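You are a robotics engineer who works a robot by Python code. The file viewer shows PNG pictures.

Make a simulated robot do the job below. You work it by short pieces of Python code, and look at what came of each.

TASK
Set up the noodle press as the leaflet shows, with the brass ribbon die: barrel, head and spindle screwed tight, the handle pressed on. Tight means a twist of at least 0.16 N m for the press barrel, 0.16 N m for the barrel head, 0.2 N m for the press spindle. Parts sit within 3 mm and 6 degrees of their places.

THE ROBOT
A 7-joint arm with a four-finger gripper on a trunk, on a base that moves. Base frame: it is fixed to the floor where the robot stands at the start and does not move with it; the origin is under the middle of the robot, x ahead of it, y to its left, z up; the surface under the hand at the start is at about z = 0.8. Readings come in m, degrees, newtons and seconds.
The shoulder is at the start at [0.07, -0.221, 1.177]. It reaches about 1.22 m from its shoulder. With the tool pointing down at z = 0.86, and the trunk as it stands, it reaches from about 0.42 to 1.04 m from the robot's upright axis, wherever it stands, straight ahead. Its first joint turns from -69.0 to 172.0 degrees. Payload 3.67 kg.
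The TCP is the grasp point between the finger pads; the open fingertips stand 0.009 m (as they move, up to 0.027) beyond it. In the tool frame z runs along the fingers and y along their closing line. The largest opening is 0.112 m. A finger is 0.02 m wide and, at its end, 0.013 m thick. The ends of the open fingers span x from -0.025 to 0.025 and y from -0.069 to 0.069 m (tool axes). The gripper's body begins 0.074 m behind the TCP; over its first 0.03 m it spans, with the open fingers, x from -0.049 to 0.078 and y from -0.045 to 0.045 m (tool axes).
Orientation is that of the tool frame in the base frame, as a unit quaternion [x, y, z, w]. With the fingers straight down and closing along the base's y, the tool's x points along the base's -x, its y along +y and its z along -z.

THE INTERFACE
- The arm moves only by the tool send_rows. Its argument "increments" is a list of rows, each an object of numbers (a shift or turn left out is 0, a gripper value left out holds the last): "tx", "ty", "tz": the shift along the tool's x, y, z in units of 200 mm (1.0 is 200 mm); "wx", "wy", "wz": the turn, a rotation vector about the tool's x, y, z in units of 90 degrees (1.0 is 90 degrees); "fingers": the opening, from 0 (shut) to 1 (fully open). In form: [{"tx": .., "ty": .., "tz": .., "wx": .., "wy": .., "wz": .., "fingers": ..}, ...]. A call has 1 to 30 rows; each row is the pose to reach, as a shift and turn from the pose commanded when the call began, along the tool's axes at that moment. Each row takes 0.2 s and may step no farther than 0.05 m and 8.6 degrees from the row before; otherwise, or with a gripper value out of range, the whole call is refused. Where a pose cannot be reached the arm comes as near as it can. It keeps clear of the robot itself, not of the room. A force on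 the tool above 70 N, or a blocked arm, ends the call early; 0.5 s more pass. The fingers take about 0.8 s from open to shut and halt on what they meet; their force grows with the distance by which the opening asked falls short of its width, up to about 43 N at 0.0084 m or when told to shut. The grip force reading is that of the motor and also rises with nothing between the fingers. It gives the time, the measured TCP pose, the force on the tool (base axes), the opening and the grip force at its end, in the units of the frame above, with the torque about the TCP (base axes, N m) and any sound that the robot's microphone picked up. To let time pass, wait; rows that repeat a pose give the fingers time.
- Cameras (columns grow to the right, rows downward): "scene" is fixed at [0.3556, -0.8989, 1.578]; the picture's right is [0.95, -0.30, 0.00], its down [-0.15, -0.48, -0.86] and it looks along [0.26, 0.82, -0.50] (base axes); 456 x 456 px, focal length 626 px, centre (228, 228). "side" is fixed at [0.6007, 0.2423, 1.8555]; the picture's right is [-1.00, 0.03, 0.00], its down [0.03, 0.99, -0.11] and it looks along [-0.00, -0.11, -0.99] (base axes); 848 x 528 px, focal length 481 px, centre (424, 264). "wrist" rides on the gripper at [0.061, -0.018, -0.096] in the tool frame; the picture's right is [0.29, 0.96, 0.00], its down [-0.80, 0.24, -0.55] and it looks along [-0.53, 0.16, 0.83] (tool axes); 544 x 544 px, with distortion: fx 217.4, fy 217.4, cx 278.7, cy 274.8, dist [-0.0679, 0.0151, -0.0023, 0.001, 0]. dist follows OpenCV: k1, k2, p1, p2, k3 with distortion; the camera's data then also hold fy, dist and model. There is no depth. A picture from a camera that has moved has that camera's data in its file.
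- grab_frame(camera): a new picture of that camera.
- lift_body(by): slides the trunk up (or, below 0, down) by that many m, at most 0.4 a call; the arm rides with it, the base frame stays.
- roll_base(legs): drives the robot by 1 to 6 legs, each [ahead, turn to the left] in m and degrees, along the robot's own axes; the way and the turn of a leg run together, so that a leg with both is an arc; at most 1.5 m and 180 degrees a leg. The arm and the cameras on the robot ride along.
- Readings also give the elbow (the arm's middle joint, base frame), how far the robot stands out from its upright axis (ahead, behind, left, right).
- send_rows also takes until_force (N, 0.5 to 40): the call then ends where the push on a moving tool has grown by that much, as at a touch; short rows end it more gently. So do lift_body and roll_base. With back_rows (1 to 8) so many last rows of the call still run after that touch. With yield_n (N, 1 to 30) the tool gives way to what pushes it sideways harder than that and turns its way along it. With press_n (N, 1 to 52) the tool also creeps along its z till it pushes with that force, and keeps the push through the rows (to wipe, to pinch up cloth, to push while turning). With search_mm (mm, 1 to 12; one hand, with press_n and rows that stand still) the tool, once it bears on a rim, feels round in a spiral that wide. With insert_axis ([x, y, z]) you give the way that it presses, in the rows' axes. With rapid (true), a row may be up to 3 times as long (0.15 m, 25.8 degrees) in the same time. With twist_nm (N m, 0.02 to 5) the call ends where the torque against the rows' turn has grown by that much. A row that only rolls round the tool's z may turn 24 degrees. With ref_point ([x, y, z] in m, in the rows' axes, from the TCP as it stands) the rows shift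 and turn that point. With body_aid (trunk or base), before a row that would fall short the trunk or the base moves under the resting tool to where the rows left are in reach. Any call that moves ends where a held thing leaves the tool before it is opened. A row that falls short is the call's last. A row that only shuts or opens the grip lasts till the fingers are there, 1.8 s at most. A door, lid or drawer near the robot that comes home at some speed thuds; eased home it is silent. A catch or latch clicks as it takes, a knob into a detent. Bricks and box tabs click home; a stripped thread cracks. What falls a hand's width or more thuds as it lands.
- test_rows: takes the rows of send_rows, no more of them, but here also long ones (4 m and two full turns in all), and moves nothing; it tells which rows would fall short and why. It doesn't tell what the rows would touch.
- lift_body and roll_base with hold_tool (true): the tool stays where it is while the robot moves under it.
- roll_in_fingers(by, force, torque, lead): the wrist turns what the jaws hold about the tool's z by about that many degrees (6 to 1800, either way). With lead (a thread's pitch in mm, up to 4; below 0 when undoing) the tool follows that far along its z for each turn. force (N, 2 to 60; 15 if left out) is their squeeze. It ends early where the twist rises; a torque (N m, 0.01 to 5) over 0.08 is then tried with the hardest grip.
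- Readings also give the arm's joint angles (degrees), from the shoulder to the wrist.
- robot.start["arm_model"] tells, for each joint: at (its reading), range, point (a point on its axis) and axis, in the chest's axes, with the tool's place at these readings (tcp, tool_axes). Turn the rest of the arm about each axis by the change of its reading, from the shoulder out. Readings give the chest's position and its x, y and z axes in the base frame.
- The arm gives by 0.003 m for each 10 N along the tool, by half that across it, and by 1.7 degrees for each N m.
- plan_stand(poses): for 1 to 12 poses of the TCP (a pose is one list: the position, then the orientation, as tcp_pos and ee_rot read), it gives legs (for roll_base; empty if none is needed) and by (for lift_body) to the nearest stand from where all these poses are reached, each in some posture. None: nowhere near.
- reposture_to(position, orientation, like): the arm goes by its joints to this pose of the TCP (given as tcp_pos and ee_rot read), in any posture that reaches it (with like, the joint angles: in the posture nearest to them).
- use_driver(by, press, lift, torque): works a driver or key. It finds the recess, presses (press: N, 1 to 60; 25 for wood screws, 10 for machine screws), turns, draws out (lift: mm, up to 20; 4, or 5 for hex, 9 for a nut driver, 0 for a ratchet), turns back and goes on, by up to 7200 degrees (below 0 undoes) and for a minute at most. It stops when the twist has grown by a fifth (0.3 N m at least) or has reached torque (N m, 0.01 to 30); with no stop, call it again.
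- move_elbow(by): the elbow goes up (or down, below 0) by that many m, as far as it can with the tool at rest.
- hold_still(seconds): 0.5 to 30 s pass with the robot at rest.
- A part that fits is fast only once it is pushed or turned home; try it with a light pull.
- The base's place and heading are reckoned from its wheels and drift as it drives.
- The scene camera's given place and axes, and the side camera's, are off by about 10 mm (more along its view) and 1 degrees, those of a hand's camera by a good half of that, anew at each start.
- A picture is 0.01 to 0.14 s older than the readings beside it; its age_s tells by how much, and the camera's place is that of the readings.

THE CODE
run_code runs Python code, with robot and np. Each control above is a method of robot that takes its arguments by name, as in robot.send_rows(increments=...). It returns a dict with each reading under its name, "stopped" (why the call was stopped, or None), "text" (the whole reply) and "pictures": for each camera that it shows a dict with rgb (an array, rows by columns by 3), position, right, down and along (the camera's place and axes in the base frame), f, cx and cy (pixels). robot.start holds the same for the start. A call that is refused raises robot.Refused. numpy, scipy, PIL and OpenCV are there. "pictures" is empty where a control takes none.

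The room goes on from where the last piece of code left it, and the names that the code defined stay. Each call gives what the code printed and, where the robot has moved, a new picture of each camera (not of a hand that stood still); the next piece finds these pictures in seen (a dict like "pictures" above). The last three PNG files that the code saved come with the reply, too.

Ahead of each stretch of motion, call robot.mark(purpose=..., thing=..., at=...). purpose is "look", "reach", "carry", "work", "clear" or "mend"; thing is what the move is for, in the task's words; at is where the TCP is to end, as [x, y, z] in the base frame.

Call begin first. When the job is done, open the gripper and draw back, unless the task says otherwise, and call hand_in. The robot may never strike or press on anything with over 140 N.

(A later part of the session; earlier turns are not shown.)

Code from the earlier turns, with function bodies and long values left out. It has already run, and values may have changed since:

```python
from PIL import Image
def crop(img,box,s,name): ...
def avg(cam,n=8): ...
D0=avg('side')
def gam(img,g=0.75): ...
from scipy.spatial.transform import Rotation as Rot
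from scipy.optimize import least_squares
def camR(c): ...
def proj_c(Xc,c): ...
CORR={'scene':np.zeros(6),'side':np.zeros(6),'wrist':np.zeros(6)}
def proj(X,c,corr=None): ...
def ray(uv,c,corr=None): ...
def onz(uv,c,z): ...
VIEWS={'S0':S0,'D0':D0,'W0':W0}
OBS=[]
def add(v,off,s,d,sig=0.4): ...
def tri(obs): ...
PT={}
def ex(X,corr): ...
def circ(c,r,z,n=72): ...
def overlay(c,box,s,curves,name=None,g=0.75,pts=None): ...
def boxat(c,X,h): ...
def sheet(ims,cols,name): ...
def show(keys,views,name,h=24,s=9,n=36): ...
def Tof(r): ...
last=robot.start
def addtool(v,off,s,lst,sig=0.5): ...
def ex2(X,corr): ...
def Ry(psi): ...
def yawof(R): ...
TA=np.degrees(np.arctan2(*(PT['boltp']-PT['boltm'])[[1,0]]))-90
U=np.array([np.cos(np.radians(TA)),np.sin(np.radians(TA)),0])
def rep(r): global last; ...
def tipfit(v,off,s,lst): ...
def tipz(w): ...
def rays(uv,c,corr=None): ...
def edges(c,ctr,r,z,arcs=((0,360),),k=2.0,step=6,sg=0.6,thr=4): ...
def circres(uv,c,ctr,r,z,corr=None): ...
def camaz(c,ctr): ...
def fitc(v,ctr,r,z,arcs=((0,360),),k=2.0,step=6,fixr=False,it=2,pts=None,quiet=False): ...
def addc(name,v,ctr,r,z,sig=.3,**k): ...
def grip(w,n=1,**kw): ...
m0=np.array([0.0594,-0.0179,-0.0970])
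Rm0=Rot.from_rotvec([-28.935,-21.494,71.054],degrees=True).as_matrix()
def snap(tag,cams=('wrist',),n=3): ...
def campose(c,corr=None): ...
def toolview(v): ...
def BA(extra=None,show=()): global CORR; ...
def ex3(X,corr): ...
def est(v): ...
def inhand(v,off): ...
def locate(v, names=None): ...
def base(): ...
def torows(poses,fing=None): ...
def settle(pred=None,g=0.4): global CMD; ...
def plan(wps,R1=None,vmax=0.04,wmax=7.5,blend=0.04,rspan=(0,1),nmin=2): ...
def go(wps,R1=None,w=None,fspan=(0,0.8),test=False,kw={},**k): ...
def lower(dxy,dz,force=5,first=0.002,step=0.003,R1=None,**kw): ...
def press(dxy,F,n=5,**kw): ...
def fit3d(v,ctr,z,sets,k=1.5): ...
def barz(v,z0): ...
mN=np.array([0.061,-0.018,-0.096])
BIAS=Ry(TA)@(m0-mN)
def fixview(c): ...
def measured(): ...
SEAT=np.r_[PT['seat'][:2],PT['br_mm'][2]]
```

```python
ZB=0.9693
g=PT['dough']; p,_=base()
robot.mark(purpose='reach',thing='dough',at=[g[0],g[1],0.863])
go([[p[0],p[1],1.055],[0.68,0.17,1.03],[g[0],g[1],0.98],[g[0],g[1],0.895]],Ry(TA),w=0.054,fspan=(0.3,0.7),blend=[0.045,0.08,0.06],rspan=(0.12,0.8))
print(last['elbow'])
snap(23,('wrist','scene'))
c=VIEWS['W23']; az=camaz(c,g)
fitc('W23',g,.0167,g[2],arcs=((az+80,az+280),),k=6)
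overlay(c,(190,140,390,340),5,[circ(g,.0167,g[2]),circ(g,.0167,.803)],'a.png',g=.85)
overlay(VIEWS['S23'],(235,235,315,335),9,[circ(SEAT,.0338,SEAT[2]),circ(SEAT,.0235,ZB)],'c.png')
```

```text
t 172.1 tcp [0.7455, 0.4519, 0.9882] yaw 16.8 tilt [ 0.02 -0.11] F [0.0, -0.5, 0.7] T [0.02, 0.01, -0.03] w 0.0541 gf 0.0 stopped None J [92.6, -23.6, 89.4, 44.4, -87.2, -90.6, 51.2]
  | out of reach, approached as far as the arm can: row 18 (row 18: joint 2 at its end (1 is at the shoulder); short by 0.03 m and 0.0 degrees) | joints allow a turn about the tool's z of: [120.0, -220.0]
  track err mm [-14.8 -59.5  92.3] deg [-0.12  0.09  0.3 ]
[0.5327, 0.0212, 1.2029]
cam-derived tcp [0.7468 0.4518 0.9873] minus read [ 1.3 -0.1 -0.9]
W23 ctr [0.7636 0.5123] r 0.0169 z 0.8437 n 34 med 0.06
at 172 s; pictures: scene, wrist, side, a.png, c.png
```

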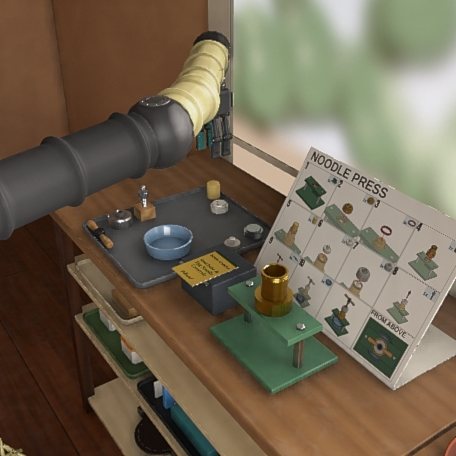

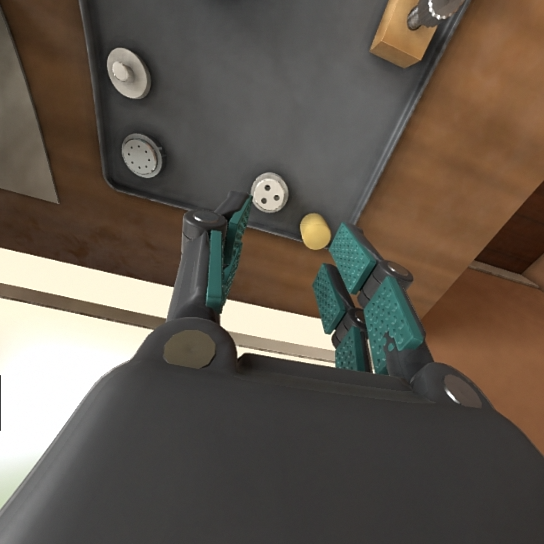

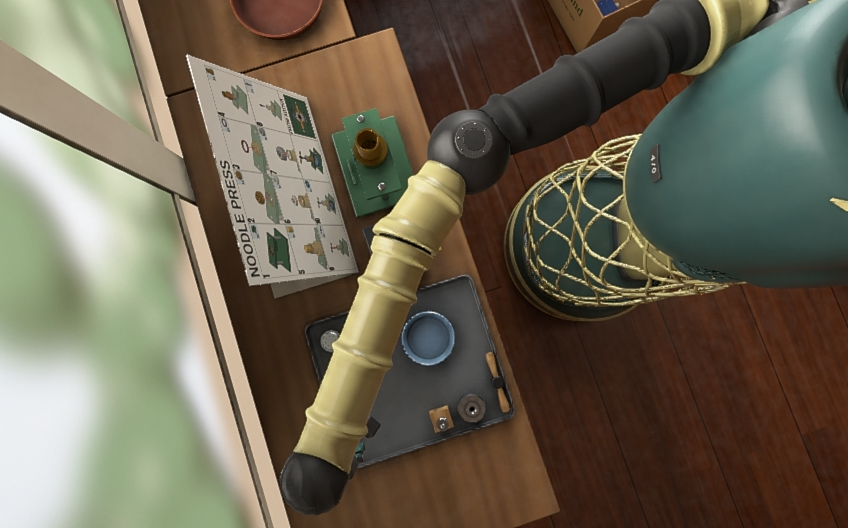

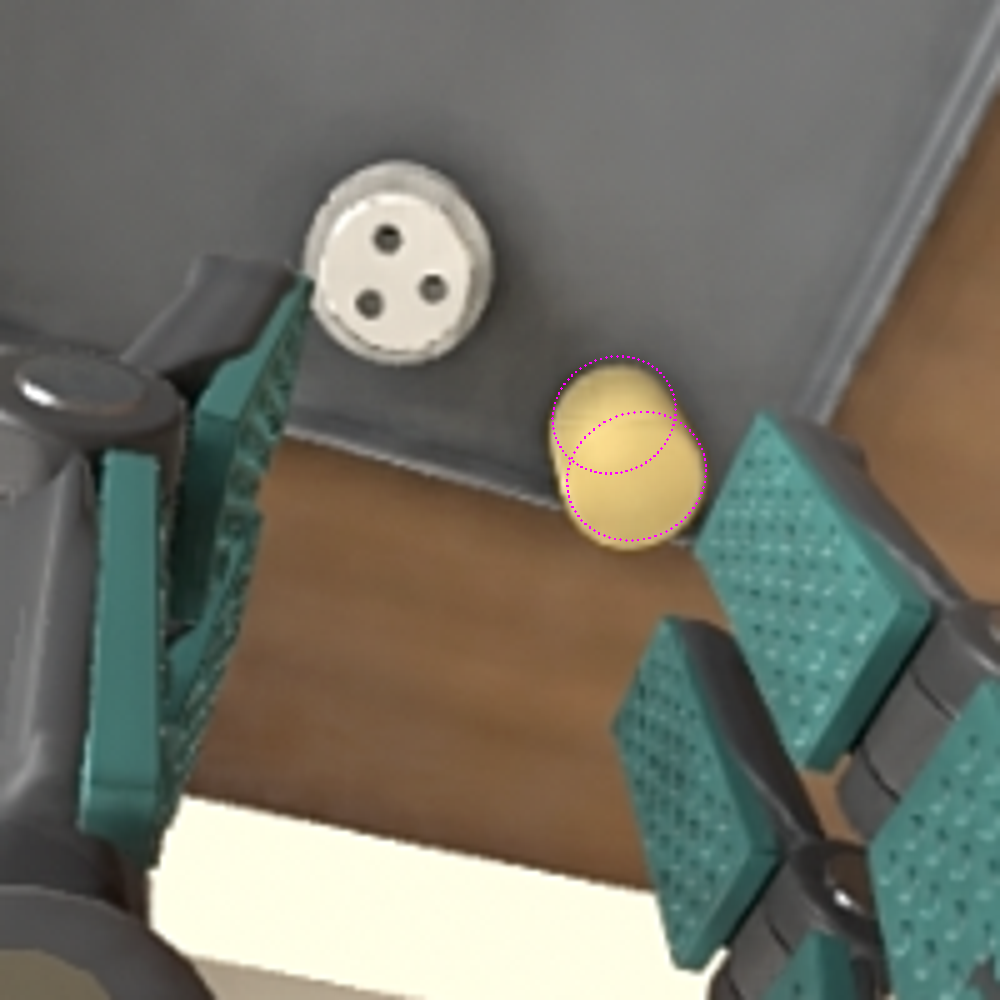

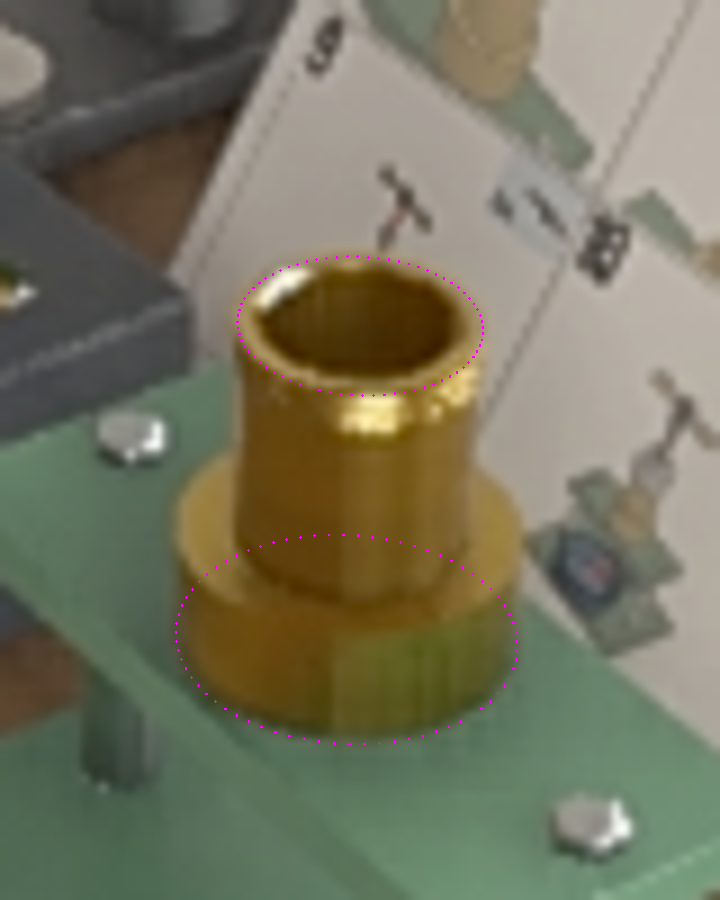

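```python
settle()
q=list(Rot.from_matrix(Ry(TA)).as_quat())
poses=[[*PT['dough'][:2],.862]+q,[*PT['dough'][:2],1.0]+q,[*SEAT[:2],1.0]+q,[*SEAT[:2],1.12]+q,[*PT['head'][:2],.84]+q,[*PT['spin'][:2],.89]+q,[*PT['hub'][:2],.84]+q]
poses=[[float(v) for v in p] for p in poses]
print(robot.plan_stand(poses=poses))
print(last['stands out'],last['robot x, y, heading'],last['chest position'])
# table front edge
for uv in[(392,30),(558,512)]: X=onz(uv,D0,.80); print(X,X@U)
```

```text
{'stopped': None, 'text': 'legs: [[0.0, 45.0], [0.2121, 0.0], [0.0, -45.0]]\nby: 0.0', 'legs': [[0.0, 45.0], [0.2121, 0.0], [0.0, -45.0]], 'by': 0.0, 'pictures': {}}
[0.799, 0.28, 0.503, 0.31] [0.0025, 0.0026, -0.1] [0.0007, -0.0001, 1.1817]
[ 0.65717823 -0.41614356  0.8       ] 0.512105273820938
[0.327359   0.66268174 0.8       ] 0.5019223859000984
at 172 s; pictures: scene, wrist, side
```

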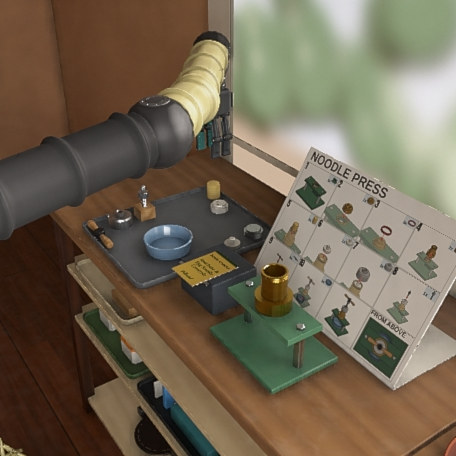

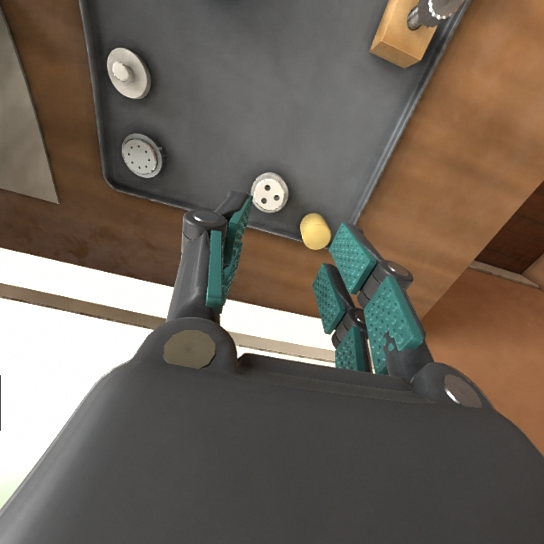

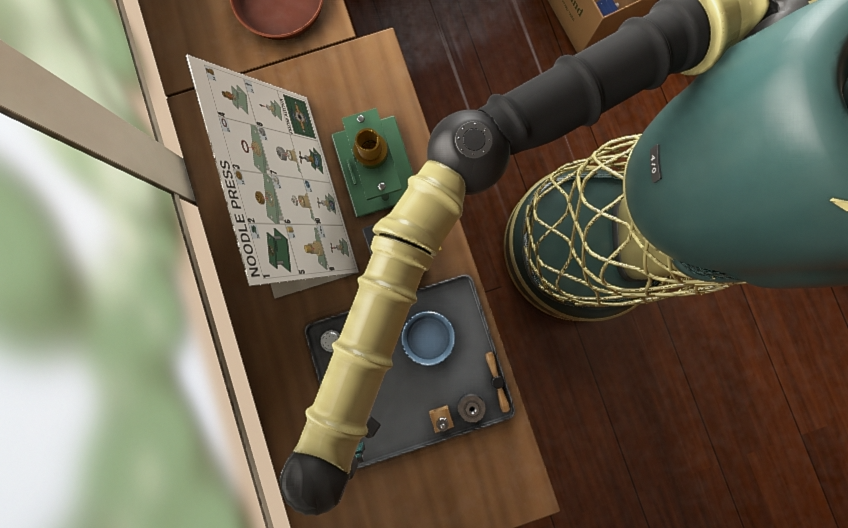

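```python
th=18; Rz=Rot.from_euler('z',-th,degrees=True).as_matrix(); p,R=base()
W=[p,[*PT['dough'][:2],.95],[*PT['dough'][:2],.862],[*PT['dough'][:2],1.0],[*SEAT[:2],1.06],[*SEAT[:2],1.0],[*SEAT[:2],1.06],[*PT['knob'][:2],.84],[*SEAT[:2],1.06],[*PT['head'][:2],.84],[*SEAT[:2],1.12],[*PT['spin'][:2],.89],[*SEAT[:2],1.12]]
print(robot.test_rows(increments=torows([(Rz@np.array(w),Rz@Ry(TA)) for w in W[:7]]))['text'])
print(robot.test_rows(increments=torows([(Rz@np.array(w),Rz@Ry(TA)) for w in W[6:]]))['text'])
```

```text
every row is in reach
Traceback (most recent call last):
  File "code50", line 5, in <module>
    print(robot.test_rows(increments=torows([(Rz@np.array(w),Rz@Ry(TA)) for w in W[6:]]))['text'])
          ~~~~~~~~~~~~~~~^^^^^^^^^^^^^^^^^^^^^^^^^^^^^^^^^^^^^^^^^^^^^^^^^^^^^^^^^^^^^^^^
Refused: row 7 goes too far
at 172 s; pictures: scene, wrist, side
```

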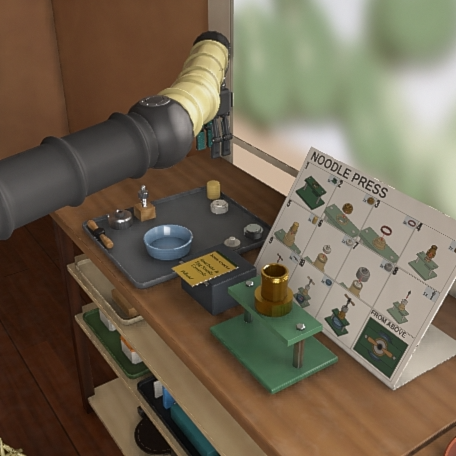

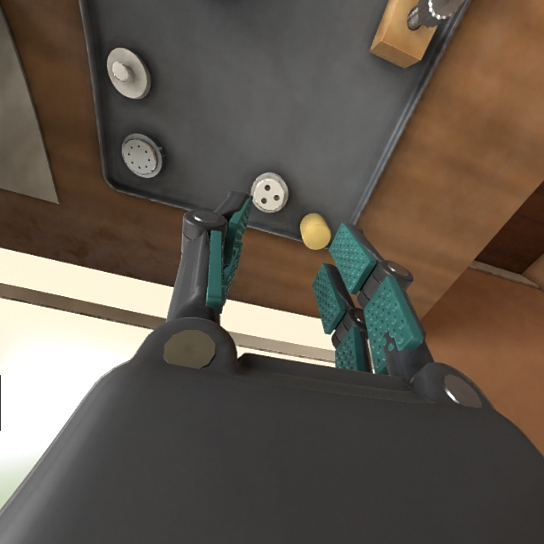

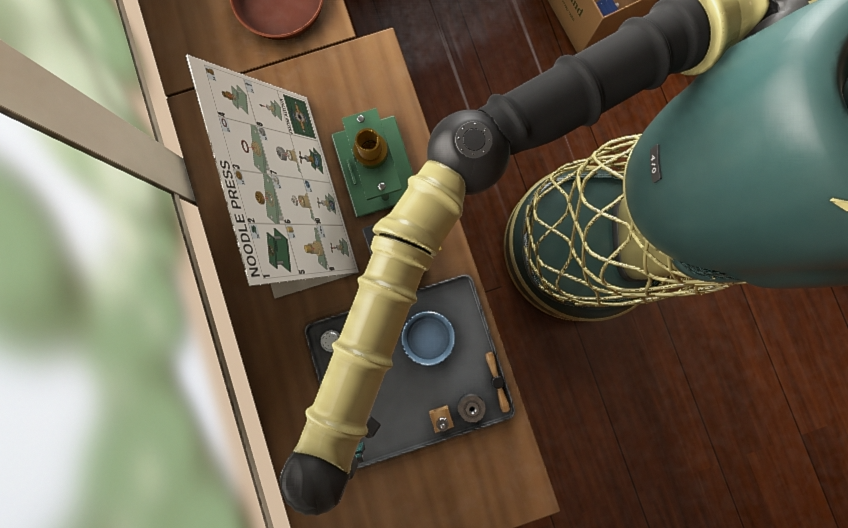

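```python
print(robot.test_rows(increments=torows([(Rz@np.array(w),Rz@Ry(TA)) for w in W[6:10]]))['text'])
print(robot.test_rows(increments=torows([(Rz@np.array(w),Rz@Ry(TA)) for w in W[10:]]))['text'])
robot.mark(purpose='reach',thing='dough',at=[*map(float,PT['dough'][:2]),0.863])
rep(robot.roll_base(legs=[[0.0,18.0]],hold_tool=True)); print(last['elbow'],last['robot x, y, heading']); settle()
snap(24,('wrist','scene'))
overlay(VIEWS['W24'],(90,0,470,280),4,[circ(g,.0167,g[2])],'a.png',pts=[PT[k] for k in('knob','gdie','sdie','dough','spin')],g=.85)
```

```text
every row is in reach
every row is in reach
t 175.5 tcp [0.7487, 0.4462, 0.989] yaw 16.2 tilt [0.34 0.05] F [-0.2, -0.3, 0.4] T [0.01, 0.0, -0.03] w 0.0541 gf 0.1 stopped None J [93.2, 2.6, 88.8, 64.7, -86.9, -90.3, 63.4]
[0.6262, -0.0207, 1.2039] [-0.0006, -0.0002, 17.7]
cam-derived tcp [0.7484 0.4452 0.9869] minus read [-0.3 -1.  -2.1]
at 176 s; pictures: scene, wrist, side, a.png
```

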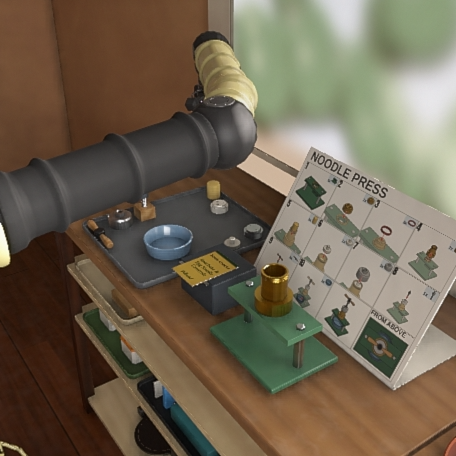

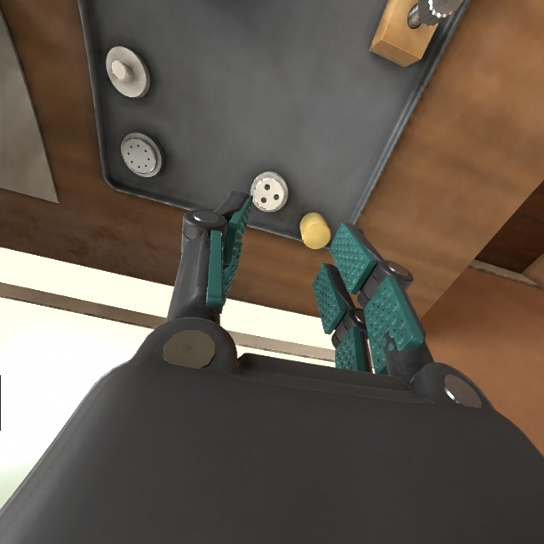

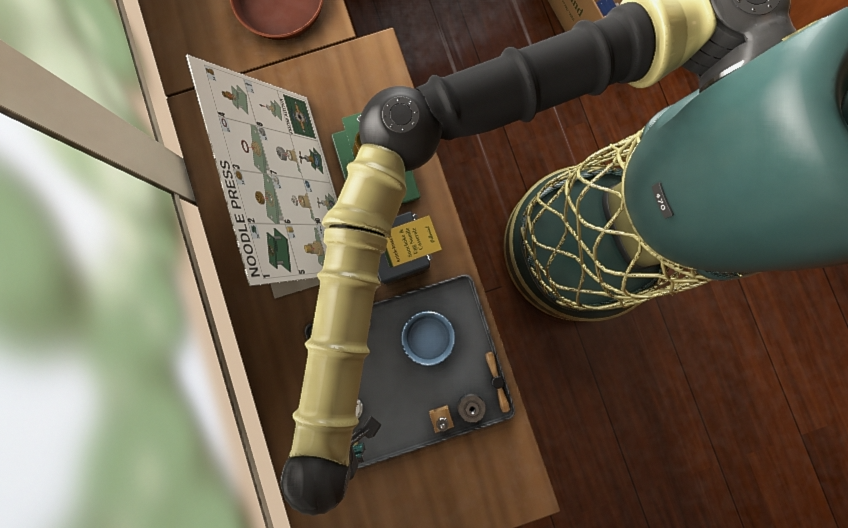

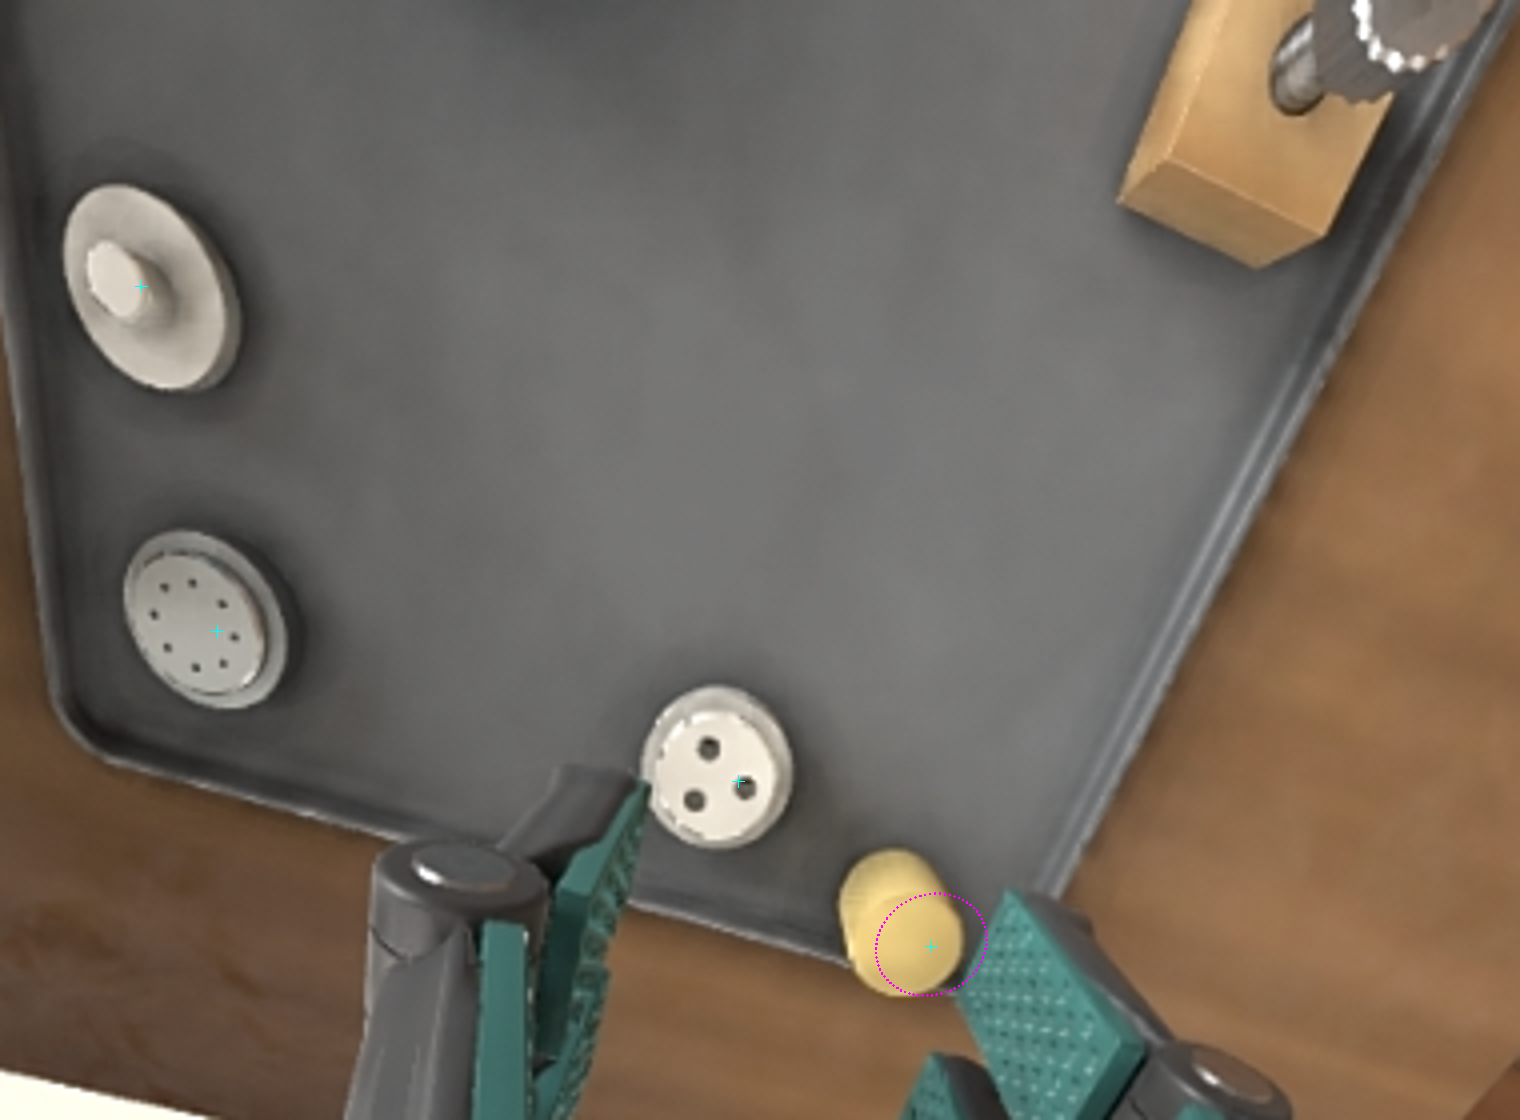

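```python
add('W24',(90,0),4,dict(knob=(116,278),gdie=(194,625),sdie=(716,779),dough=(907,944)),0.3)
MR=np.eye(3); Mt=np.zeros(3)
def fixview(c):
    if 'pos_raw' not in c: c['pos_raw']=np.array(c['position'])
    if 'R_raw' not in c: c['R_raw']=camR(c)
    if 'tcp_read' not in c: c['tcp_read']=MR@c['tcp']+Mt
    Rc=MR@c['R_raw']; c['R']=Rc@Rm0.T
    c['tcp']=MR@c['pos_raw']+Mt-c['R']@mN-BIAS; c['position']=c['tcp']+c['R']@m0
    c['right'],c['down'],c['along']=Rc.T; c.pop('_R',None)
def measured():
    c=robot.grab_frame(camera='wrist')['pictures']['wrist']; R=MR@camR(c)@Rm0.T
    return MR@np.array(c['position'])+Mt-R@mN-BIAS,R
def register(views):
    global MR,Mt
    def f(x):
        global MR,Mt
        MR=Rot.from_euler('z',x[2]).as_matrix(); Mt=np.array([x[0],x[1],0]); r=[[x[0]/.005,x[1]/.005]]
        for i,v in enumerate(views):
            c=VIEWS[v]; fixview(c); c['id']=v; CORR[v]=x[3+6*i:9+6*i]; os_=[o for o in OBS if o[0]==v and o[1] in PT]
            r.append(((proj(np.array([PT[o[1]] for o in os_]),c)-np.array([o[2] for o in os_]))/.4).ravel()); r.append(CORR[v]/([.0006]*3+[.002]*3))
        return np.concatenate(r)
    s=least_squares(f,np.zeros(3+6*len(views)),x_scale=.001); f(s.x)
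    print('Mt',Mt,'yaw',np.degrees(s.x[2]),[(v,np.round(CORR[v][:3]*1e3,1),np.round(est(v),4)) for v in views],np.round(abs(s.fun).max(),1))
register(['W24'])
print(onz(np.array([90,0])+np.array([907,944])/4,VIEWS['W24'],.8437))
rep(robot.move_elbow(by=0.22)); print(last['elbow']); settle()
g=np.array([0.7625,0.5117,.8437])
go([[g[0],g[1],0.95],[g[0],g[1],0.893]],Ry(TA),blend=0.04,vmax=0.025)
print(last['elbow'])
snap(25)
c=VIEWS['W25']; az=camaz(c,g)
fitc('W25',g,.0167,g[2],arcs=((az+80,az+280),),k=6)
overlay(c,(190,140,390,340),5,[circ(g,.0167,g[2]),circ(g,.0167,.803)],'a.png',g=.85)
```

```text
Mt [0.00020796 0.00040747 0.        ] yaw 0.4310620279988451 [('W24', array([0. , 0. , 0.4]), array([0.7453, 0.4513, 0.9873]))] 0.7
[0.76152593 0.51092804 0.8437    ]
t 178.0 tcp [0.7489, 0.4452, 0.9888] yaw 16.2 tilt [0.21 0.15] F [-0.2, 0.0, -0.4] T [0.03, 0.03, -0.03] w 0.0541 gf 0.0 stopped None J [123.5, -16.3, 28.2, 64.7, -17.5, -59.6, 39.2]
[0.4926, 0.0949, 1.4213]
t 180.0 tcp [0.7646, 0.5061, 0.8926] yaw 16.0 tilt [ 0.13 -0.1 ] F [-0.3, -0.4, -0.2] T [-0.06, -0.01, 0.02] w 0.0541 gf 0.0 stopped None J [108.2, -18.6, 33.7, 48.9, -29.9, -63.6, 44.2]
  | joints allow a turn about the tool's z of: [130.0, -220.0]
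  track err mm [-0.8  0.2 -0.4] deg [-0.07 -0.08  0.02]
[0.5254, 0.1273, 1.3001]
cam-derived tcp [0.7617 0.5119 0.8926] minus read [ 0.8 -0.4  0. ]
W25 ctr [0.7623 0.5126] r 0.0169 z 0.8437 n 34 med 0.10
at 180 s; pictures: scene, wrist, side, a.png
```

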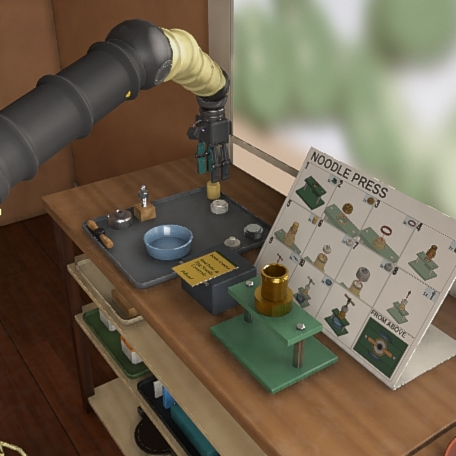

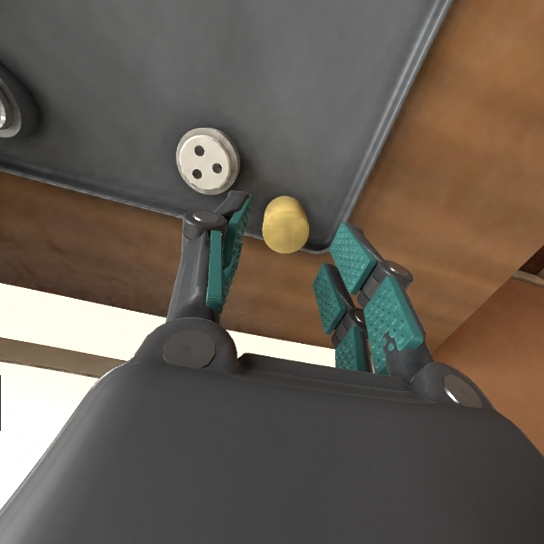

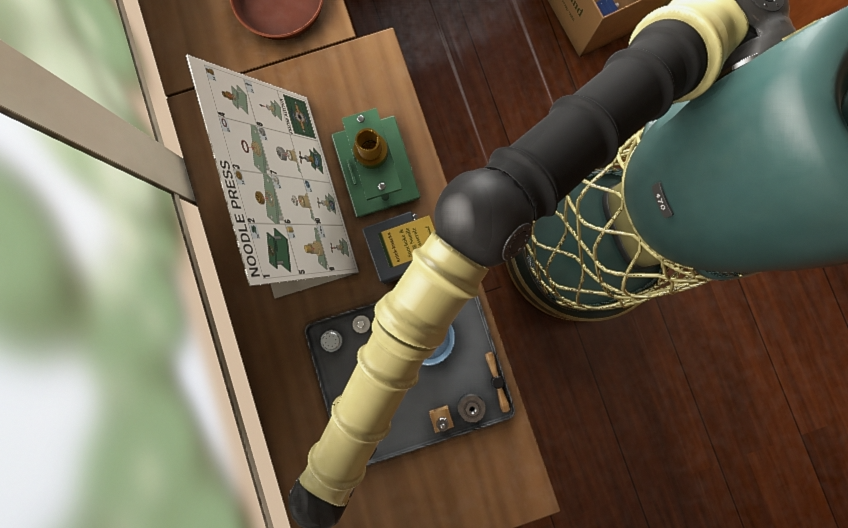

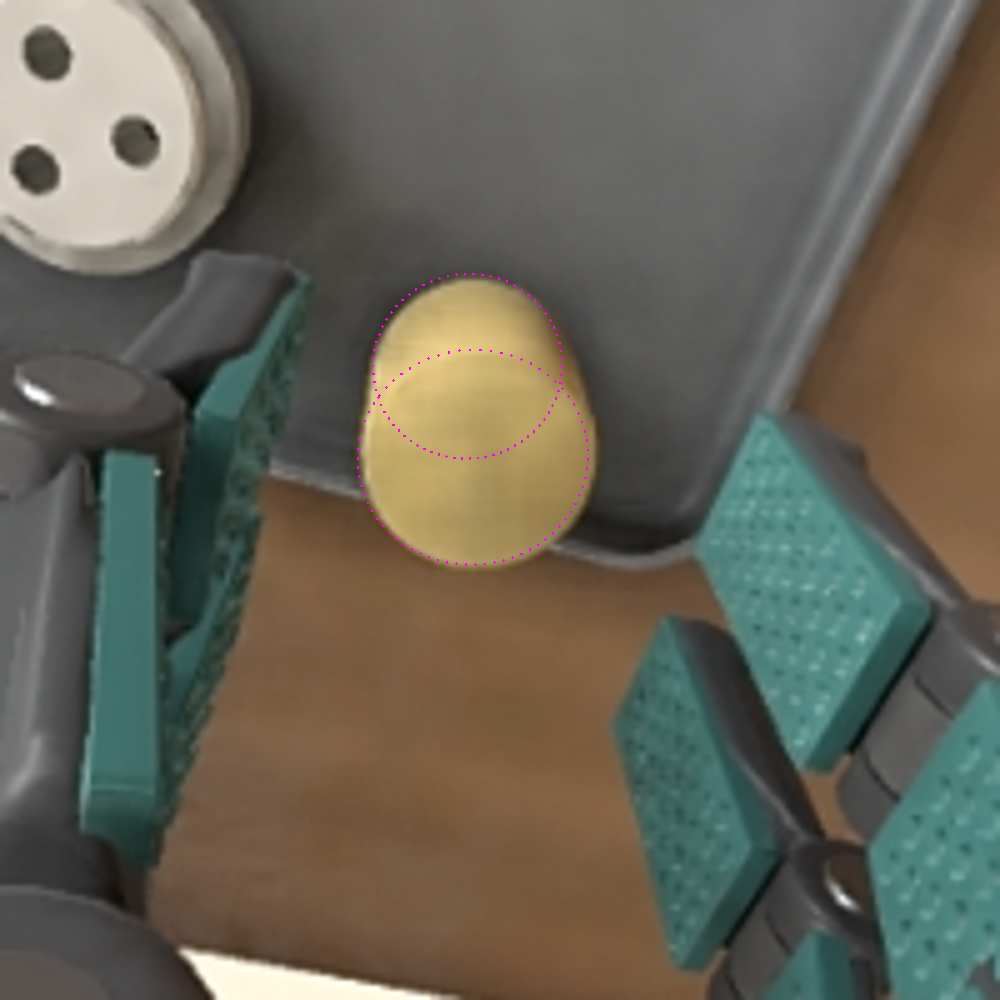

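```python
go([[0.7624,0.5123,0.8615]],Ry(TA),vmax=0.012)
grip(0.030)
snap(26)
t=toolview('W26'); zt=.8437-VIEWS['W26']['tcp'][2]; print(zt)
fitc(t,(0,0),.0168,zt,arcs=((-50,70),),k=3)
overlay(VIEWS[t],(200,160,380,320),5,[circ((0,0),.0168,zt),circ((0,0),.0168,zt-.0407)],'a.png',g=.85)
```

```text
t 181.0 tcp [0.7664, 0.5085, 0.8632] yaw 16.0 tilt [ 0.13 -0.1 ] F [0.3, 0.5, 0.3] T [-0.02, -0.02, 0.01] w 0.0541 gf 0.0 stopped None J [105.7, -19.3, 32.6, 47.4, -30.0, -62.6, 44.0]
  | joints allow a turn about the tool's z of: [130.0, -220.0]
  track err mm [-1.3  1.1  0.8] deg [-0.15 -0.03 -0.03]
t 181.7 tcp [0.766, 0.5088, 0.8633] yaw 16.0 tilt [ 0.13 -0.1 ] F [-0.1, 0.7, 0.7] T [0.02, 0.0, 0.02] w 0.0322 gf 8.2 stopped None J [105.7, -19.3, 32.6, 47.4, -30.0, -62.6, 44.0]
  | mean force: [-0.05, 0.12, 0.29] | joints allow a turn about the tool's z of: [130.0, -220.0]
cam-derived tcp [0.7606 0.5137 0.8624] minus read [-1.8 -1.2 -0.9]
-0.018741961426458675
TW26 ctr [0.0006 0.    ] r 0.0165 z -0.0187 n 17 med 0.14
at 182 s; pictures: scene, wrist, side, a.png
```

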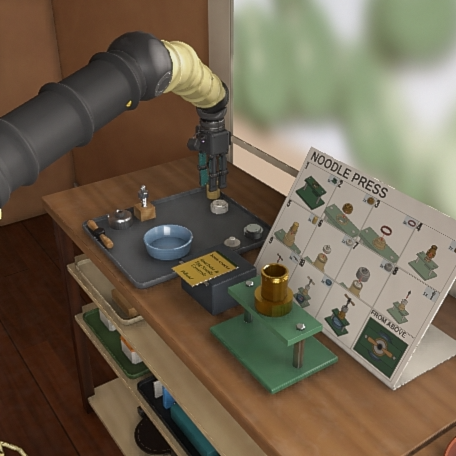

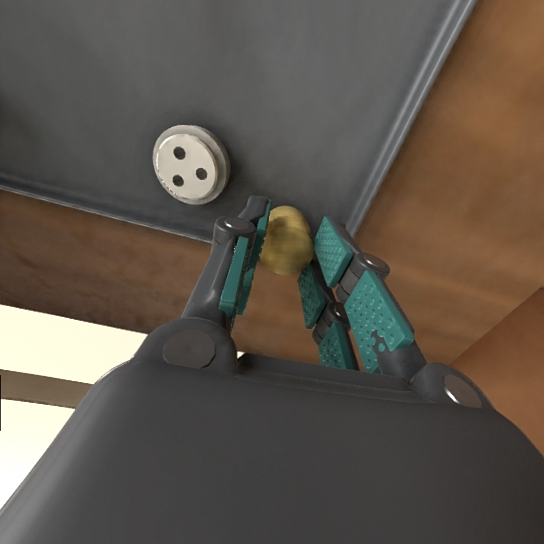

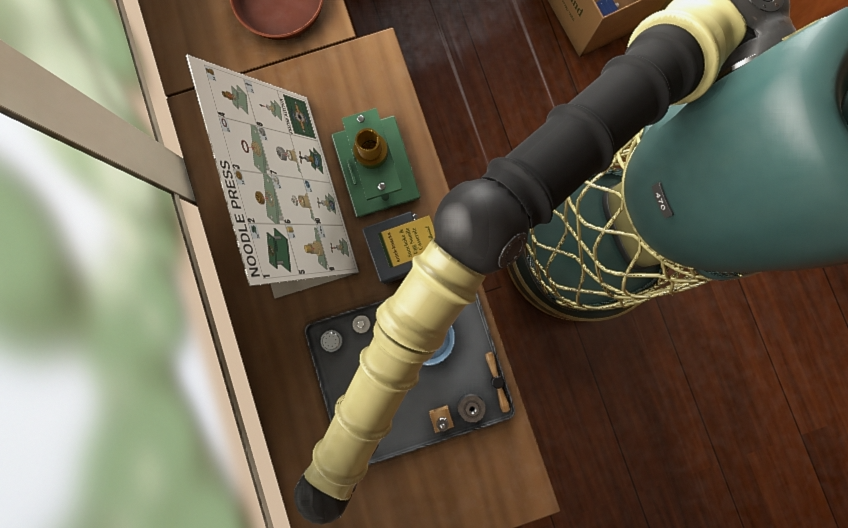

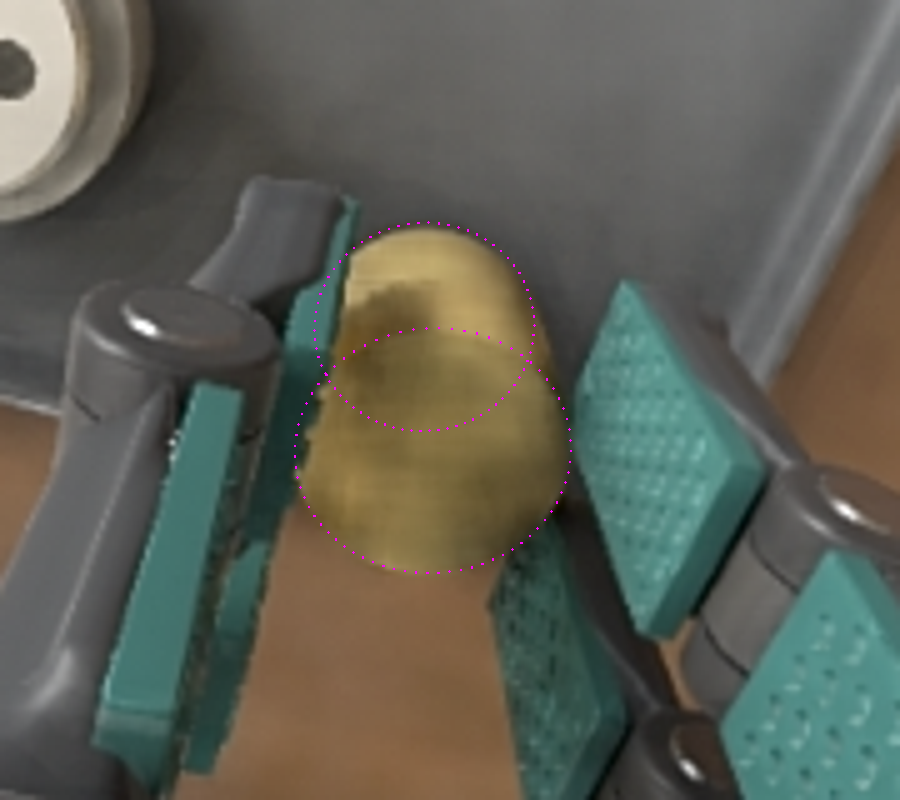

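```python
p,_=base()
robot.mark(purpose='carry',thing='dough',at=[SEAT[0],SEAT[1],0.998])
wp=[[p[0],p[1],0.98],[0.68,0.2,1.07],[SEAT[0],SEAT[1],1.095],[SEAT[0],SEAT[1],1.043]]
go(wp,Ry(TA),blend=[0.07,0.1,0.035],test=True)
go(wp,Ry(TA),blend=[0.07,0.1,0.035]); print(last['elbow'])
snap(27,('wrist','scene'))
overlay(VIEWS['W27'],(140,90,420,320),5,[circ(SEAT,.0235,ZB)],'a.png',pts=[PT[k] for k in('br_mm','br_mp','br_pm','boltm','ba_mp','ba_mm')],g=.85)
overlay(VIEWS['S27'],(235,215,315,325),9,[circ(SEAT,.0235,ZB)],'c.png')
```

```text
every row is in reach
t 186.8 tcp [0.7003, -0.0966, 1.0423] yaw 16.0 tilt [ 0.13 -0.1 ] F [0.9, 0.5, -0.6] T [-0.03, 0.0, 0.04] w 0.0322 gf 7.8 stopped None J [153.3, 31.1, 12.4, 117.9, -46.7, -48.8, 34.1]
  | joints allow a turn about the tool's z of: [200.0, -220.0]
  track err mm [-0.3 -1.6 -0.6] deg [-0.03 -0.05 -0.06]
[0.4361, -0.3691, 1.5612]
cam-derived tcp [ 0.6989 -0.0913  1.0424] minus read [-2.4 -0.4  0.1]
at 187 s; pictures: scene, wrist, side, a.png, c.png
```

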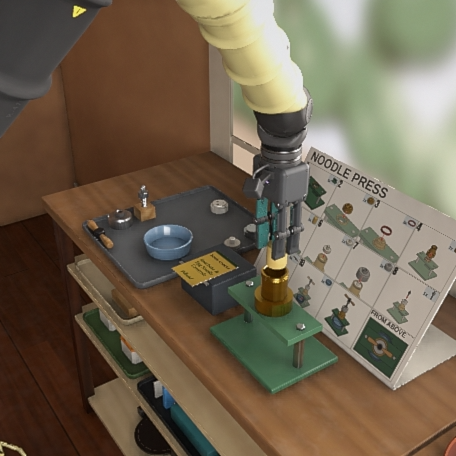

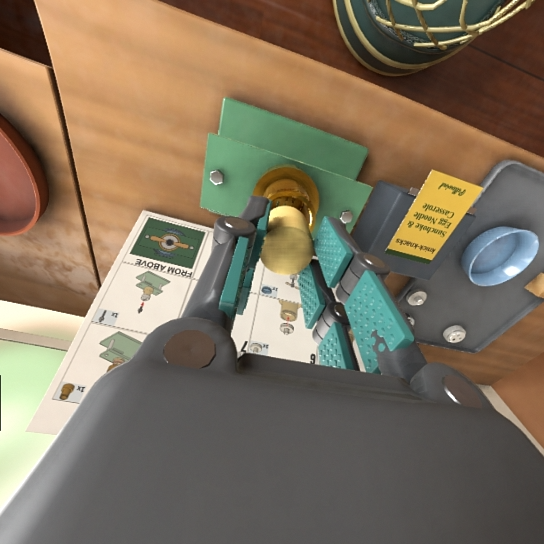

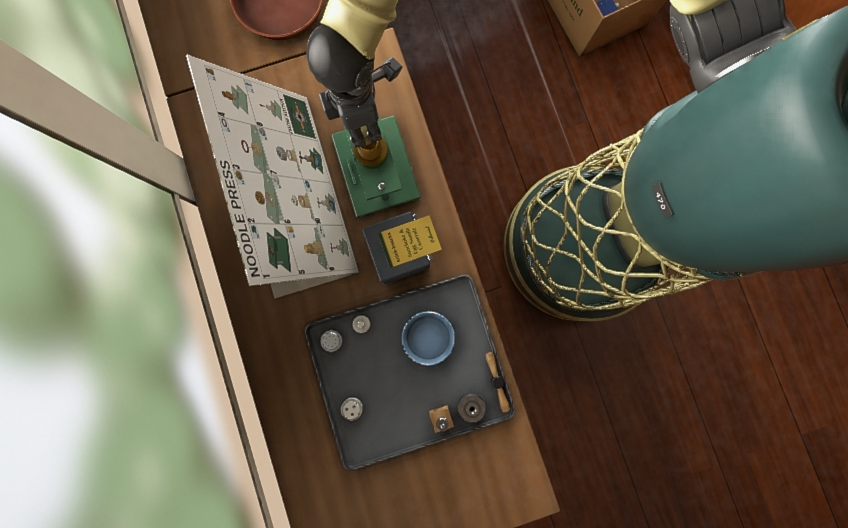

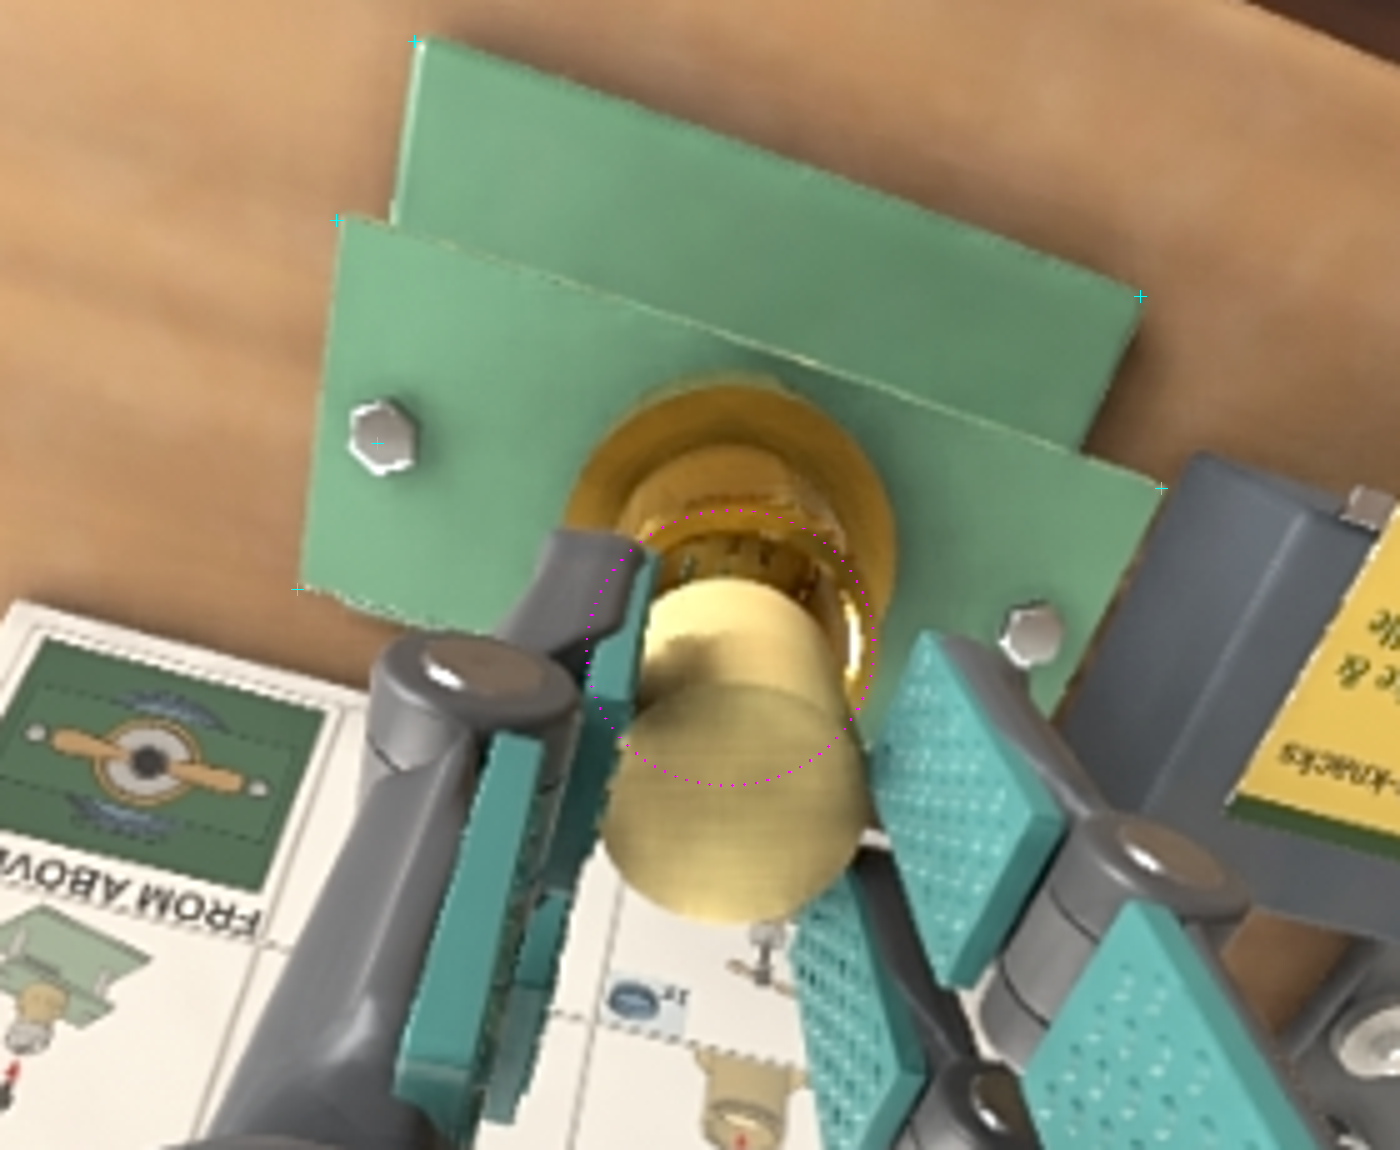

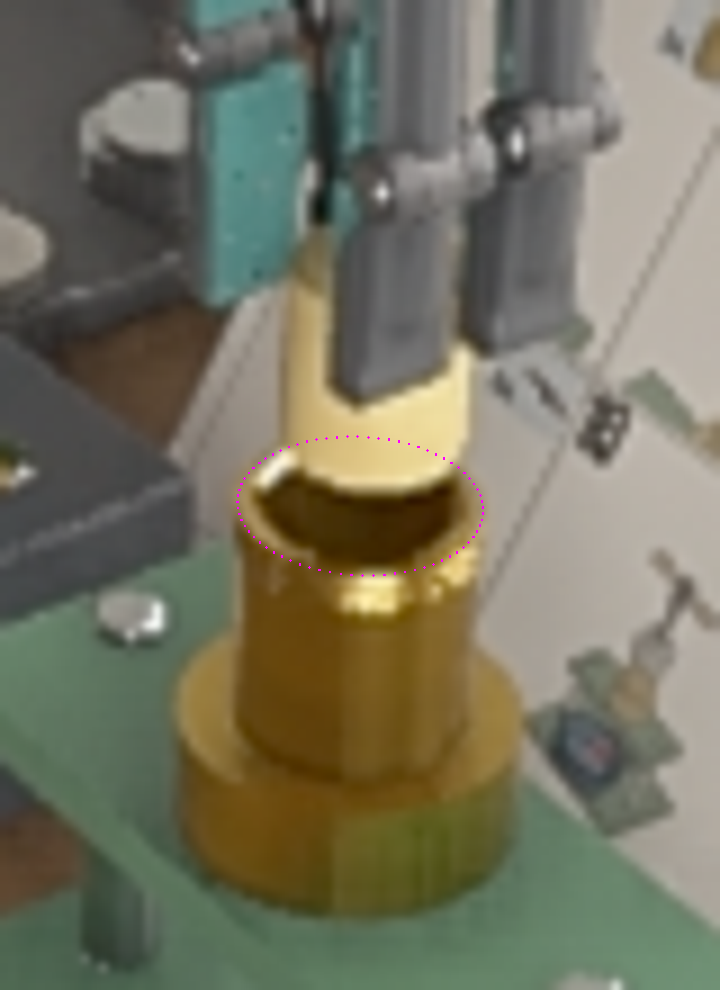

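```python
add('W27',(140,90),5,dict(br_mm=(342,214),br_mp=(1165,487),br_pm=(301,588),ba_mp=(1144,295),ba_mm=(420,37),boltm=(381,440),boltp=(1032,637)),0.4)
register(['W24','W27']); settle()
t=toolview('W27'); gt,_,_=fitc(t,(0,0),.0166,-.0187,arcs=((-50,70),),k=3); gb,_,_=fitc(t,(0,0),.0166,-.0594,arcs=((140,270),),k=3,fixr=True)
c=VIEWS['W27']; d=SEAT-est('W27')-inhand('W27',(gt+gb)/2); print(d)
assert np.linalg.norm(d[:2])<.004
lower(d[:2]*0.8,est('W27')[2]-(ZB+0.027+0.0012),force=4,first=0.005,step=0.005)
snap(28,('wrist','scene'))
overlay(VIEWS['W28'],(200,150,380,330),5,[circ(SEAT,.0235,ZB)],'a.png',g=.85)
overlay(VIEWS['S28'],(235,215,315,325),9,[circ(SEAT,.0235,ZB)],'c.png')
```

```text
Mt [ 0.00076791 -0.00107741  0.        ] yaw 0.5282266170146426 [('W24', array([0.1, 0.1, 0.5]), array([0.7451, 0.4511, 0.9873])), ('W27', array([-0. , -0.1,  0.1]), array([ 0.6995, -0.0917,  1.0425]))] 1.7
TW27 ctr [-0.0003 -0.0001] r 0.0171 z -0.0187 n 20 med 0.11
TW27 ctr [0.0006 0.0002] r 0.0166 z -0.0594 n 18 med 0.09
[-0.00047265  0.00198572 -0.14816273]
t 189.5 tcp [0.6983, -0.0931, 0.9993] yaw 16.0 tilt [ 0.13 -0.1 ] F [0.0, 1.3, 0.9] T [0.0, 0.0, 0.01] w 0.0322 gf 8.0 stopped stopped in row 9: the force on the tool changed by as much as was asked; the commanded pose now lies on the row's line, as far along as the tool got J [149.5, 30.1, 11.5, 118.6, -49.0, -44.0, 35.9]
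  | joints allow a turn about the tool's z of: [210.0, -220.0] | stopped in row 9: the force on the tool changed by as much as was asked; the commanded pose now lies on the row's line, as far along as the tool got
cam-derived tcp [ 0.7001 -0.0887  0.999 ] minus read [ 0.2 -0.9 -0.3]
at 190 s; pictures: scene, wrist, side, a.png, c.png
```

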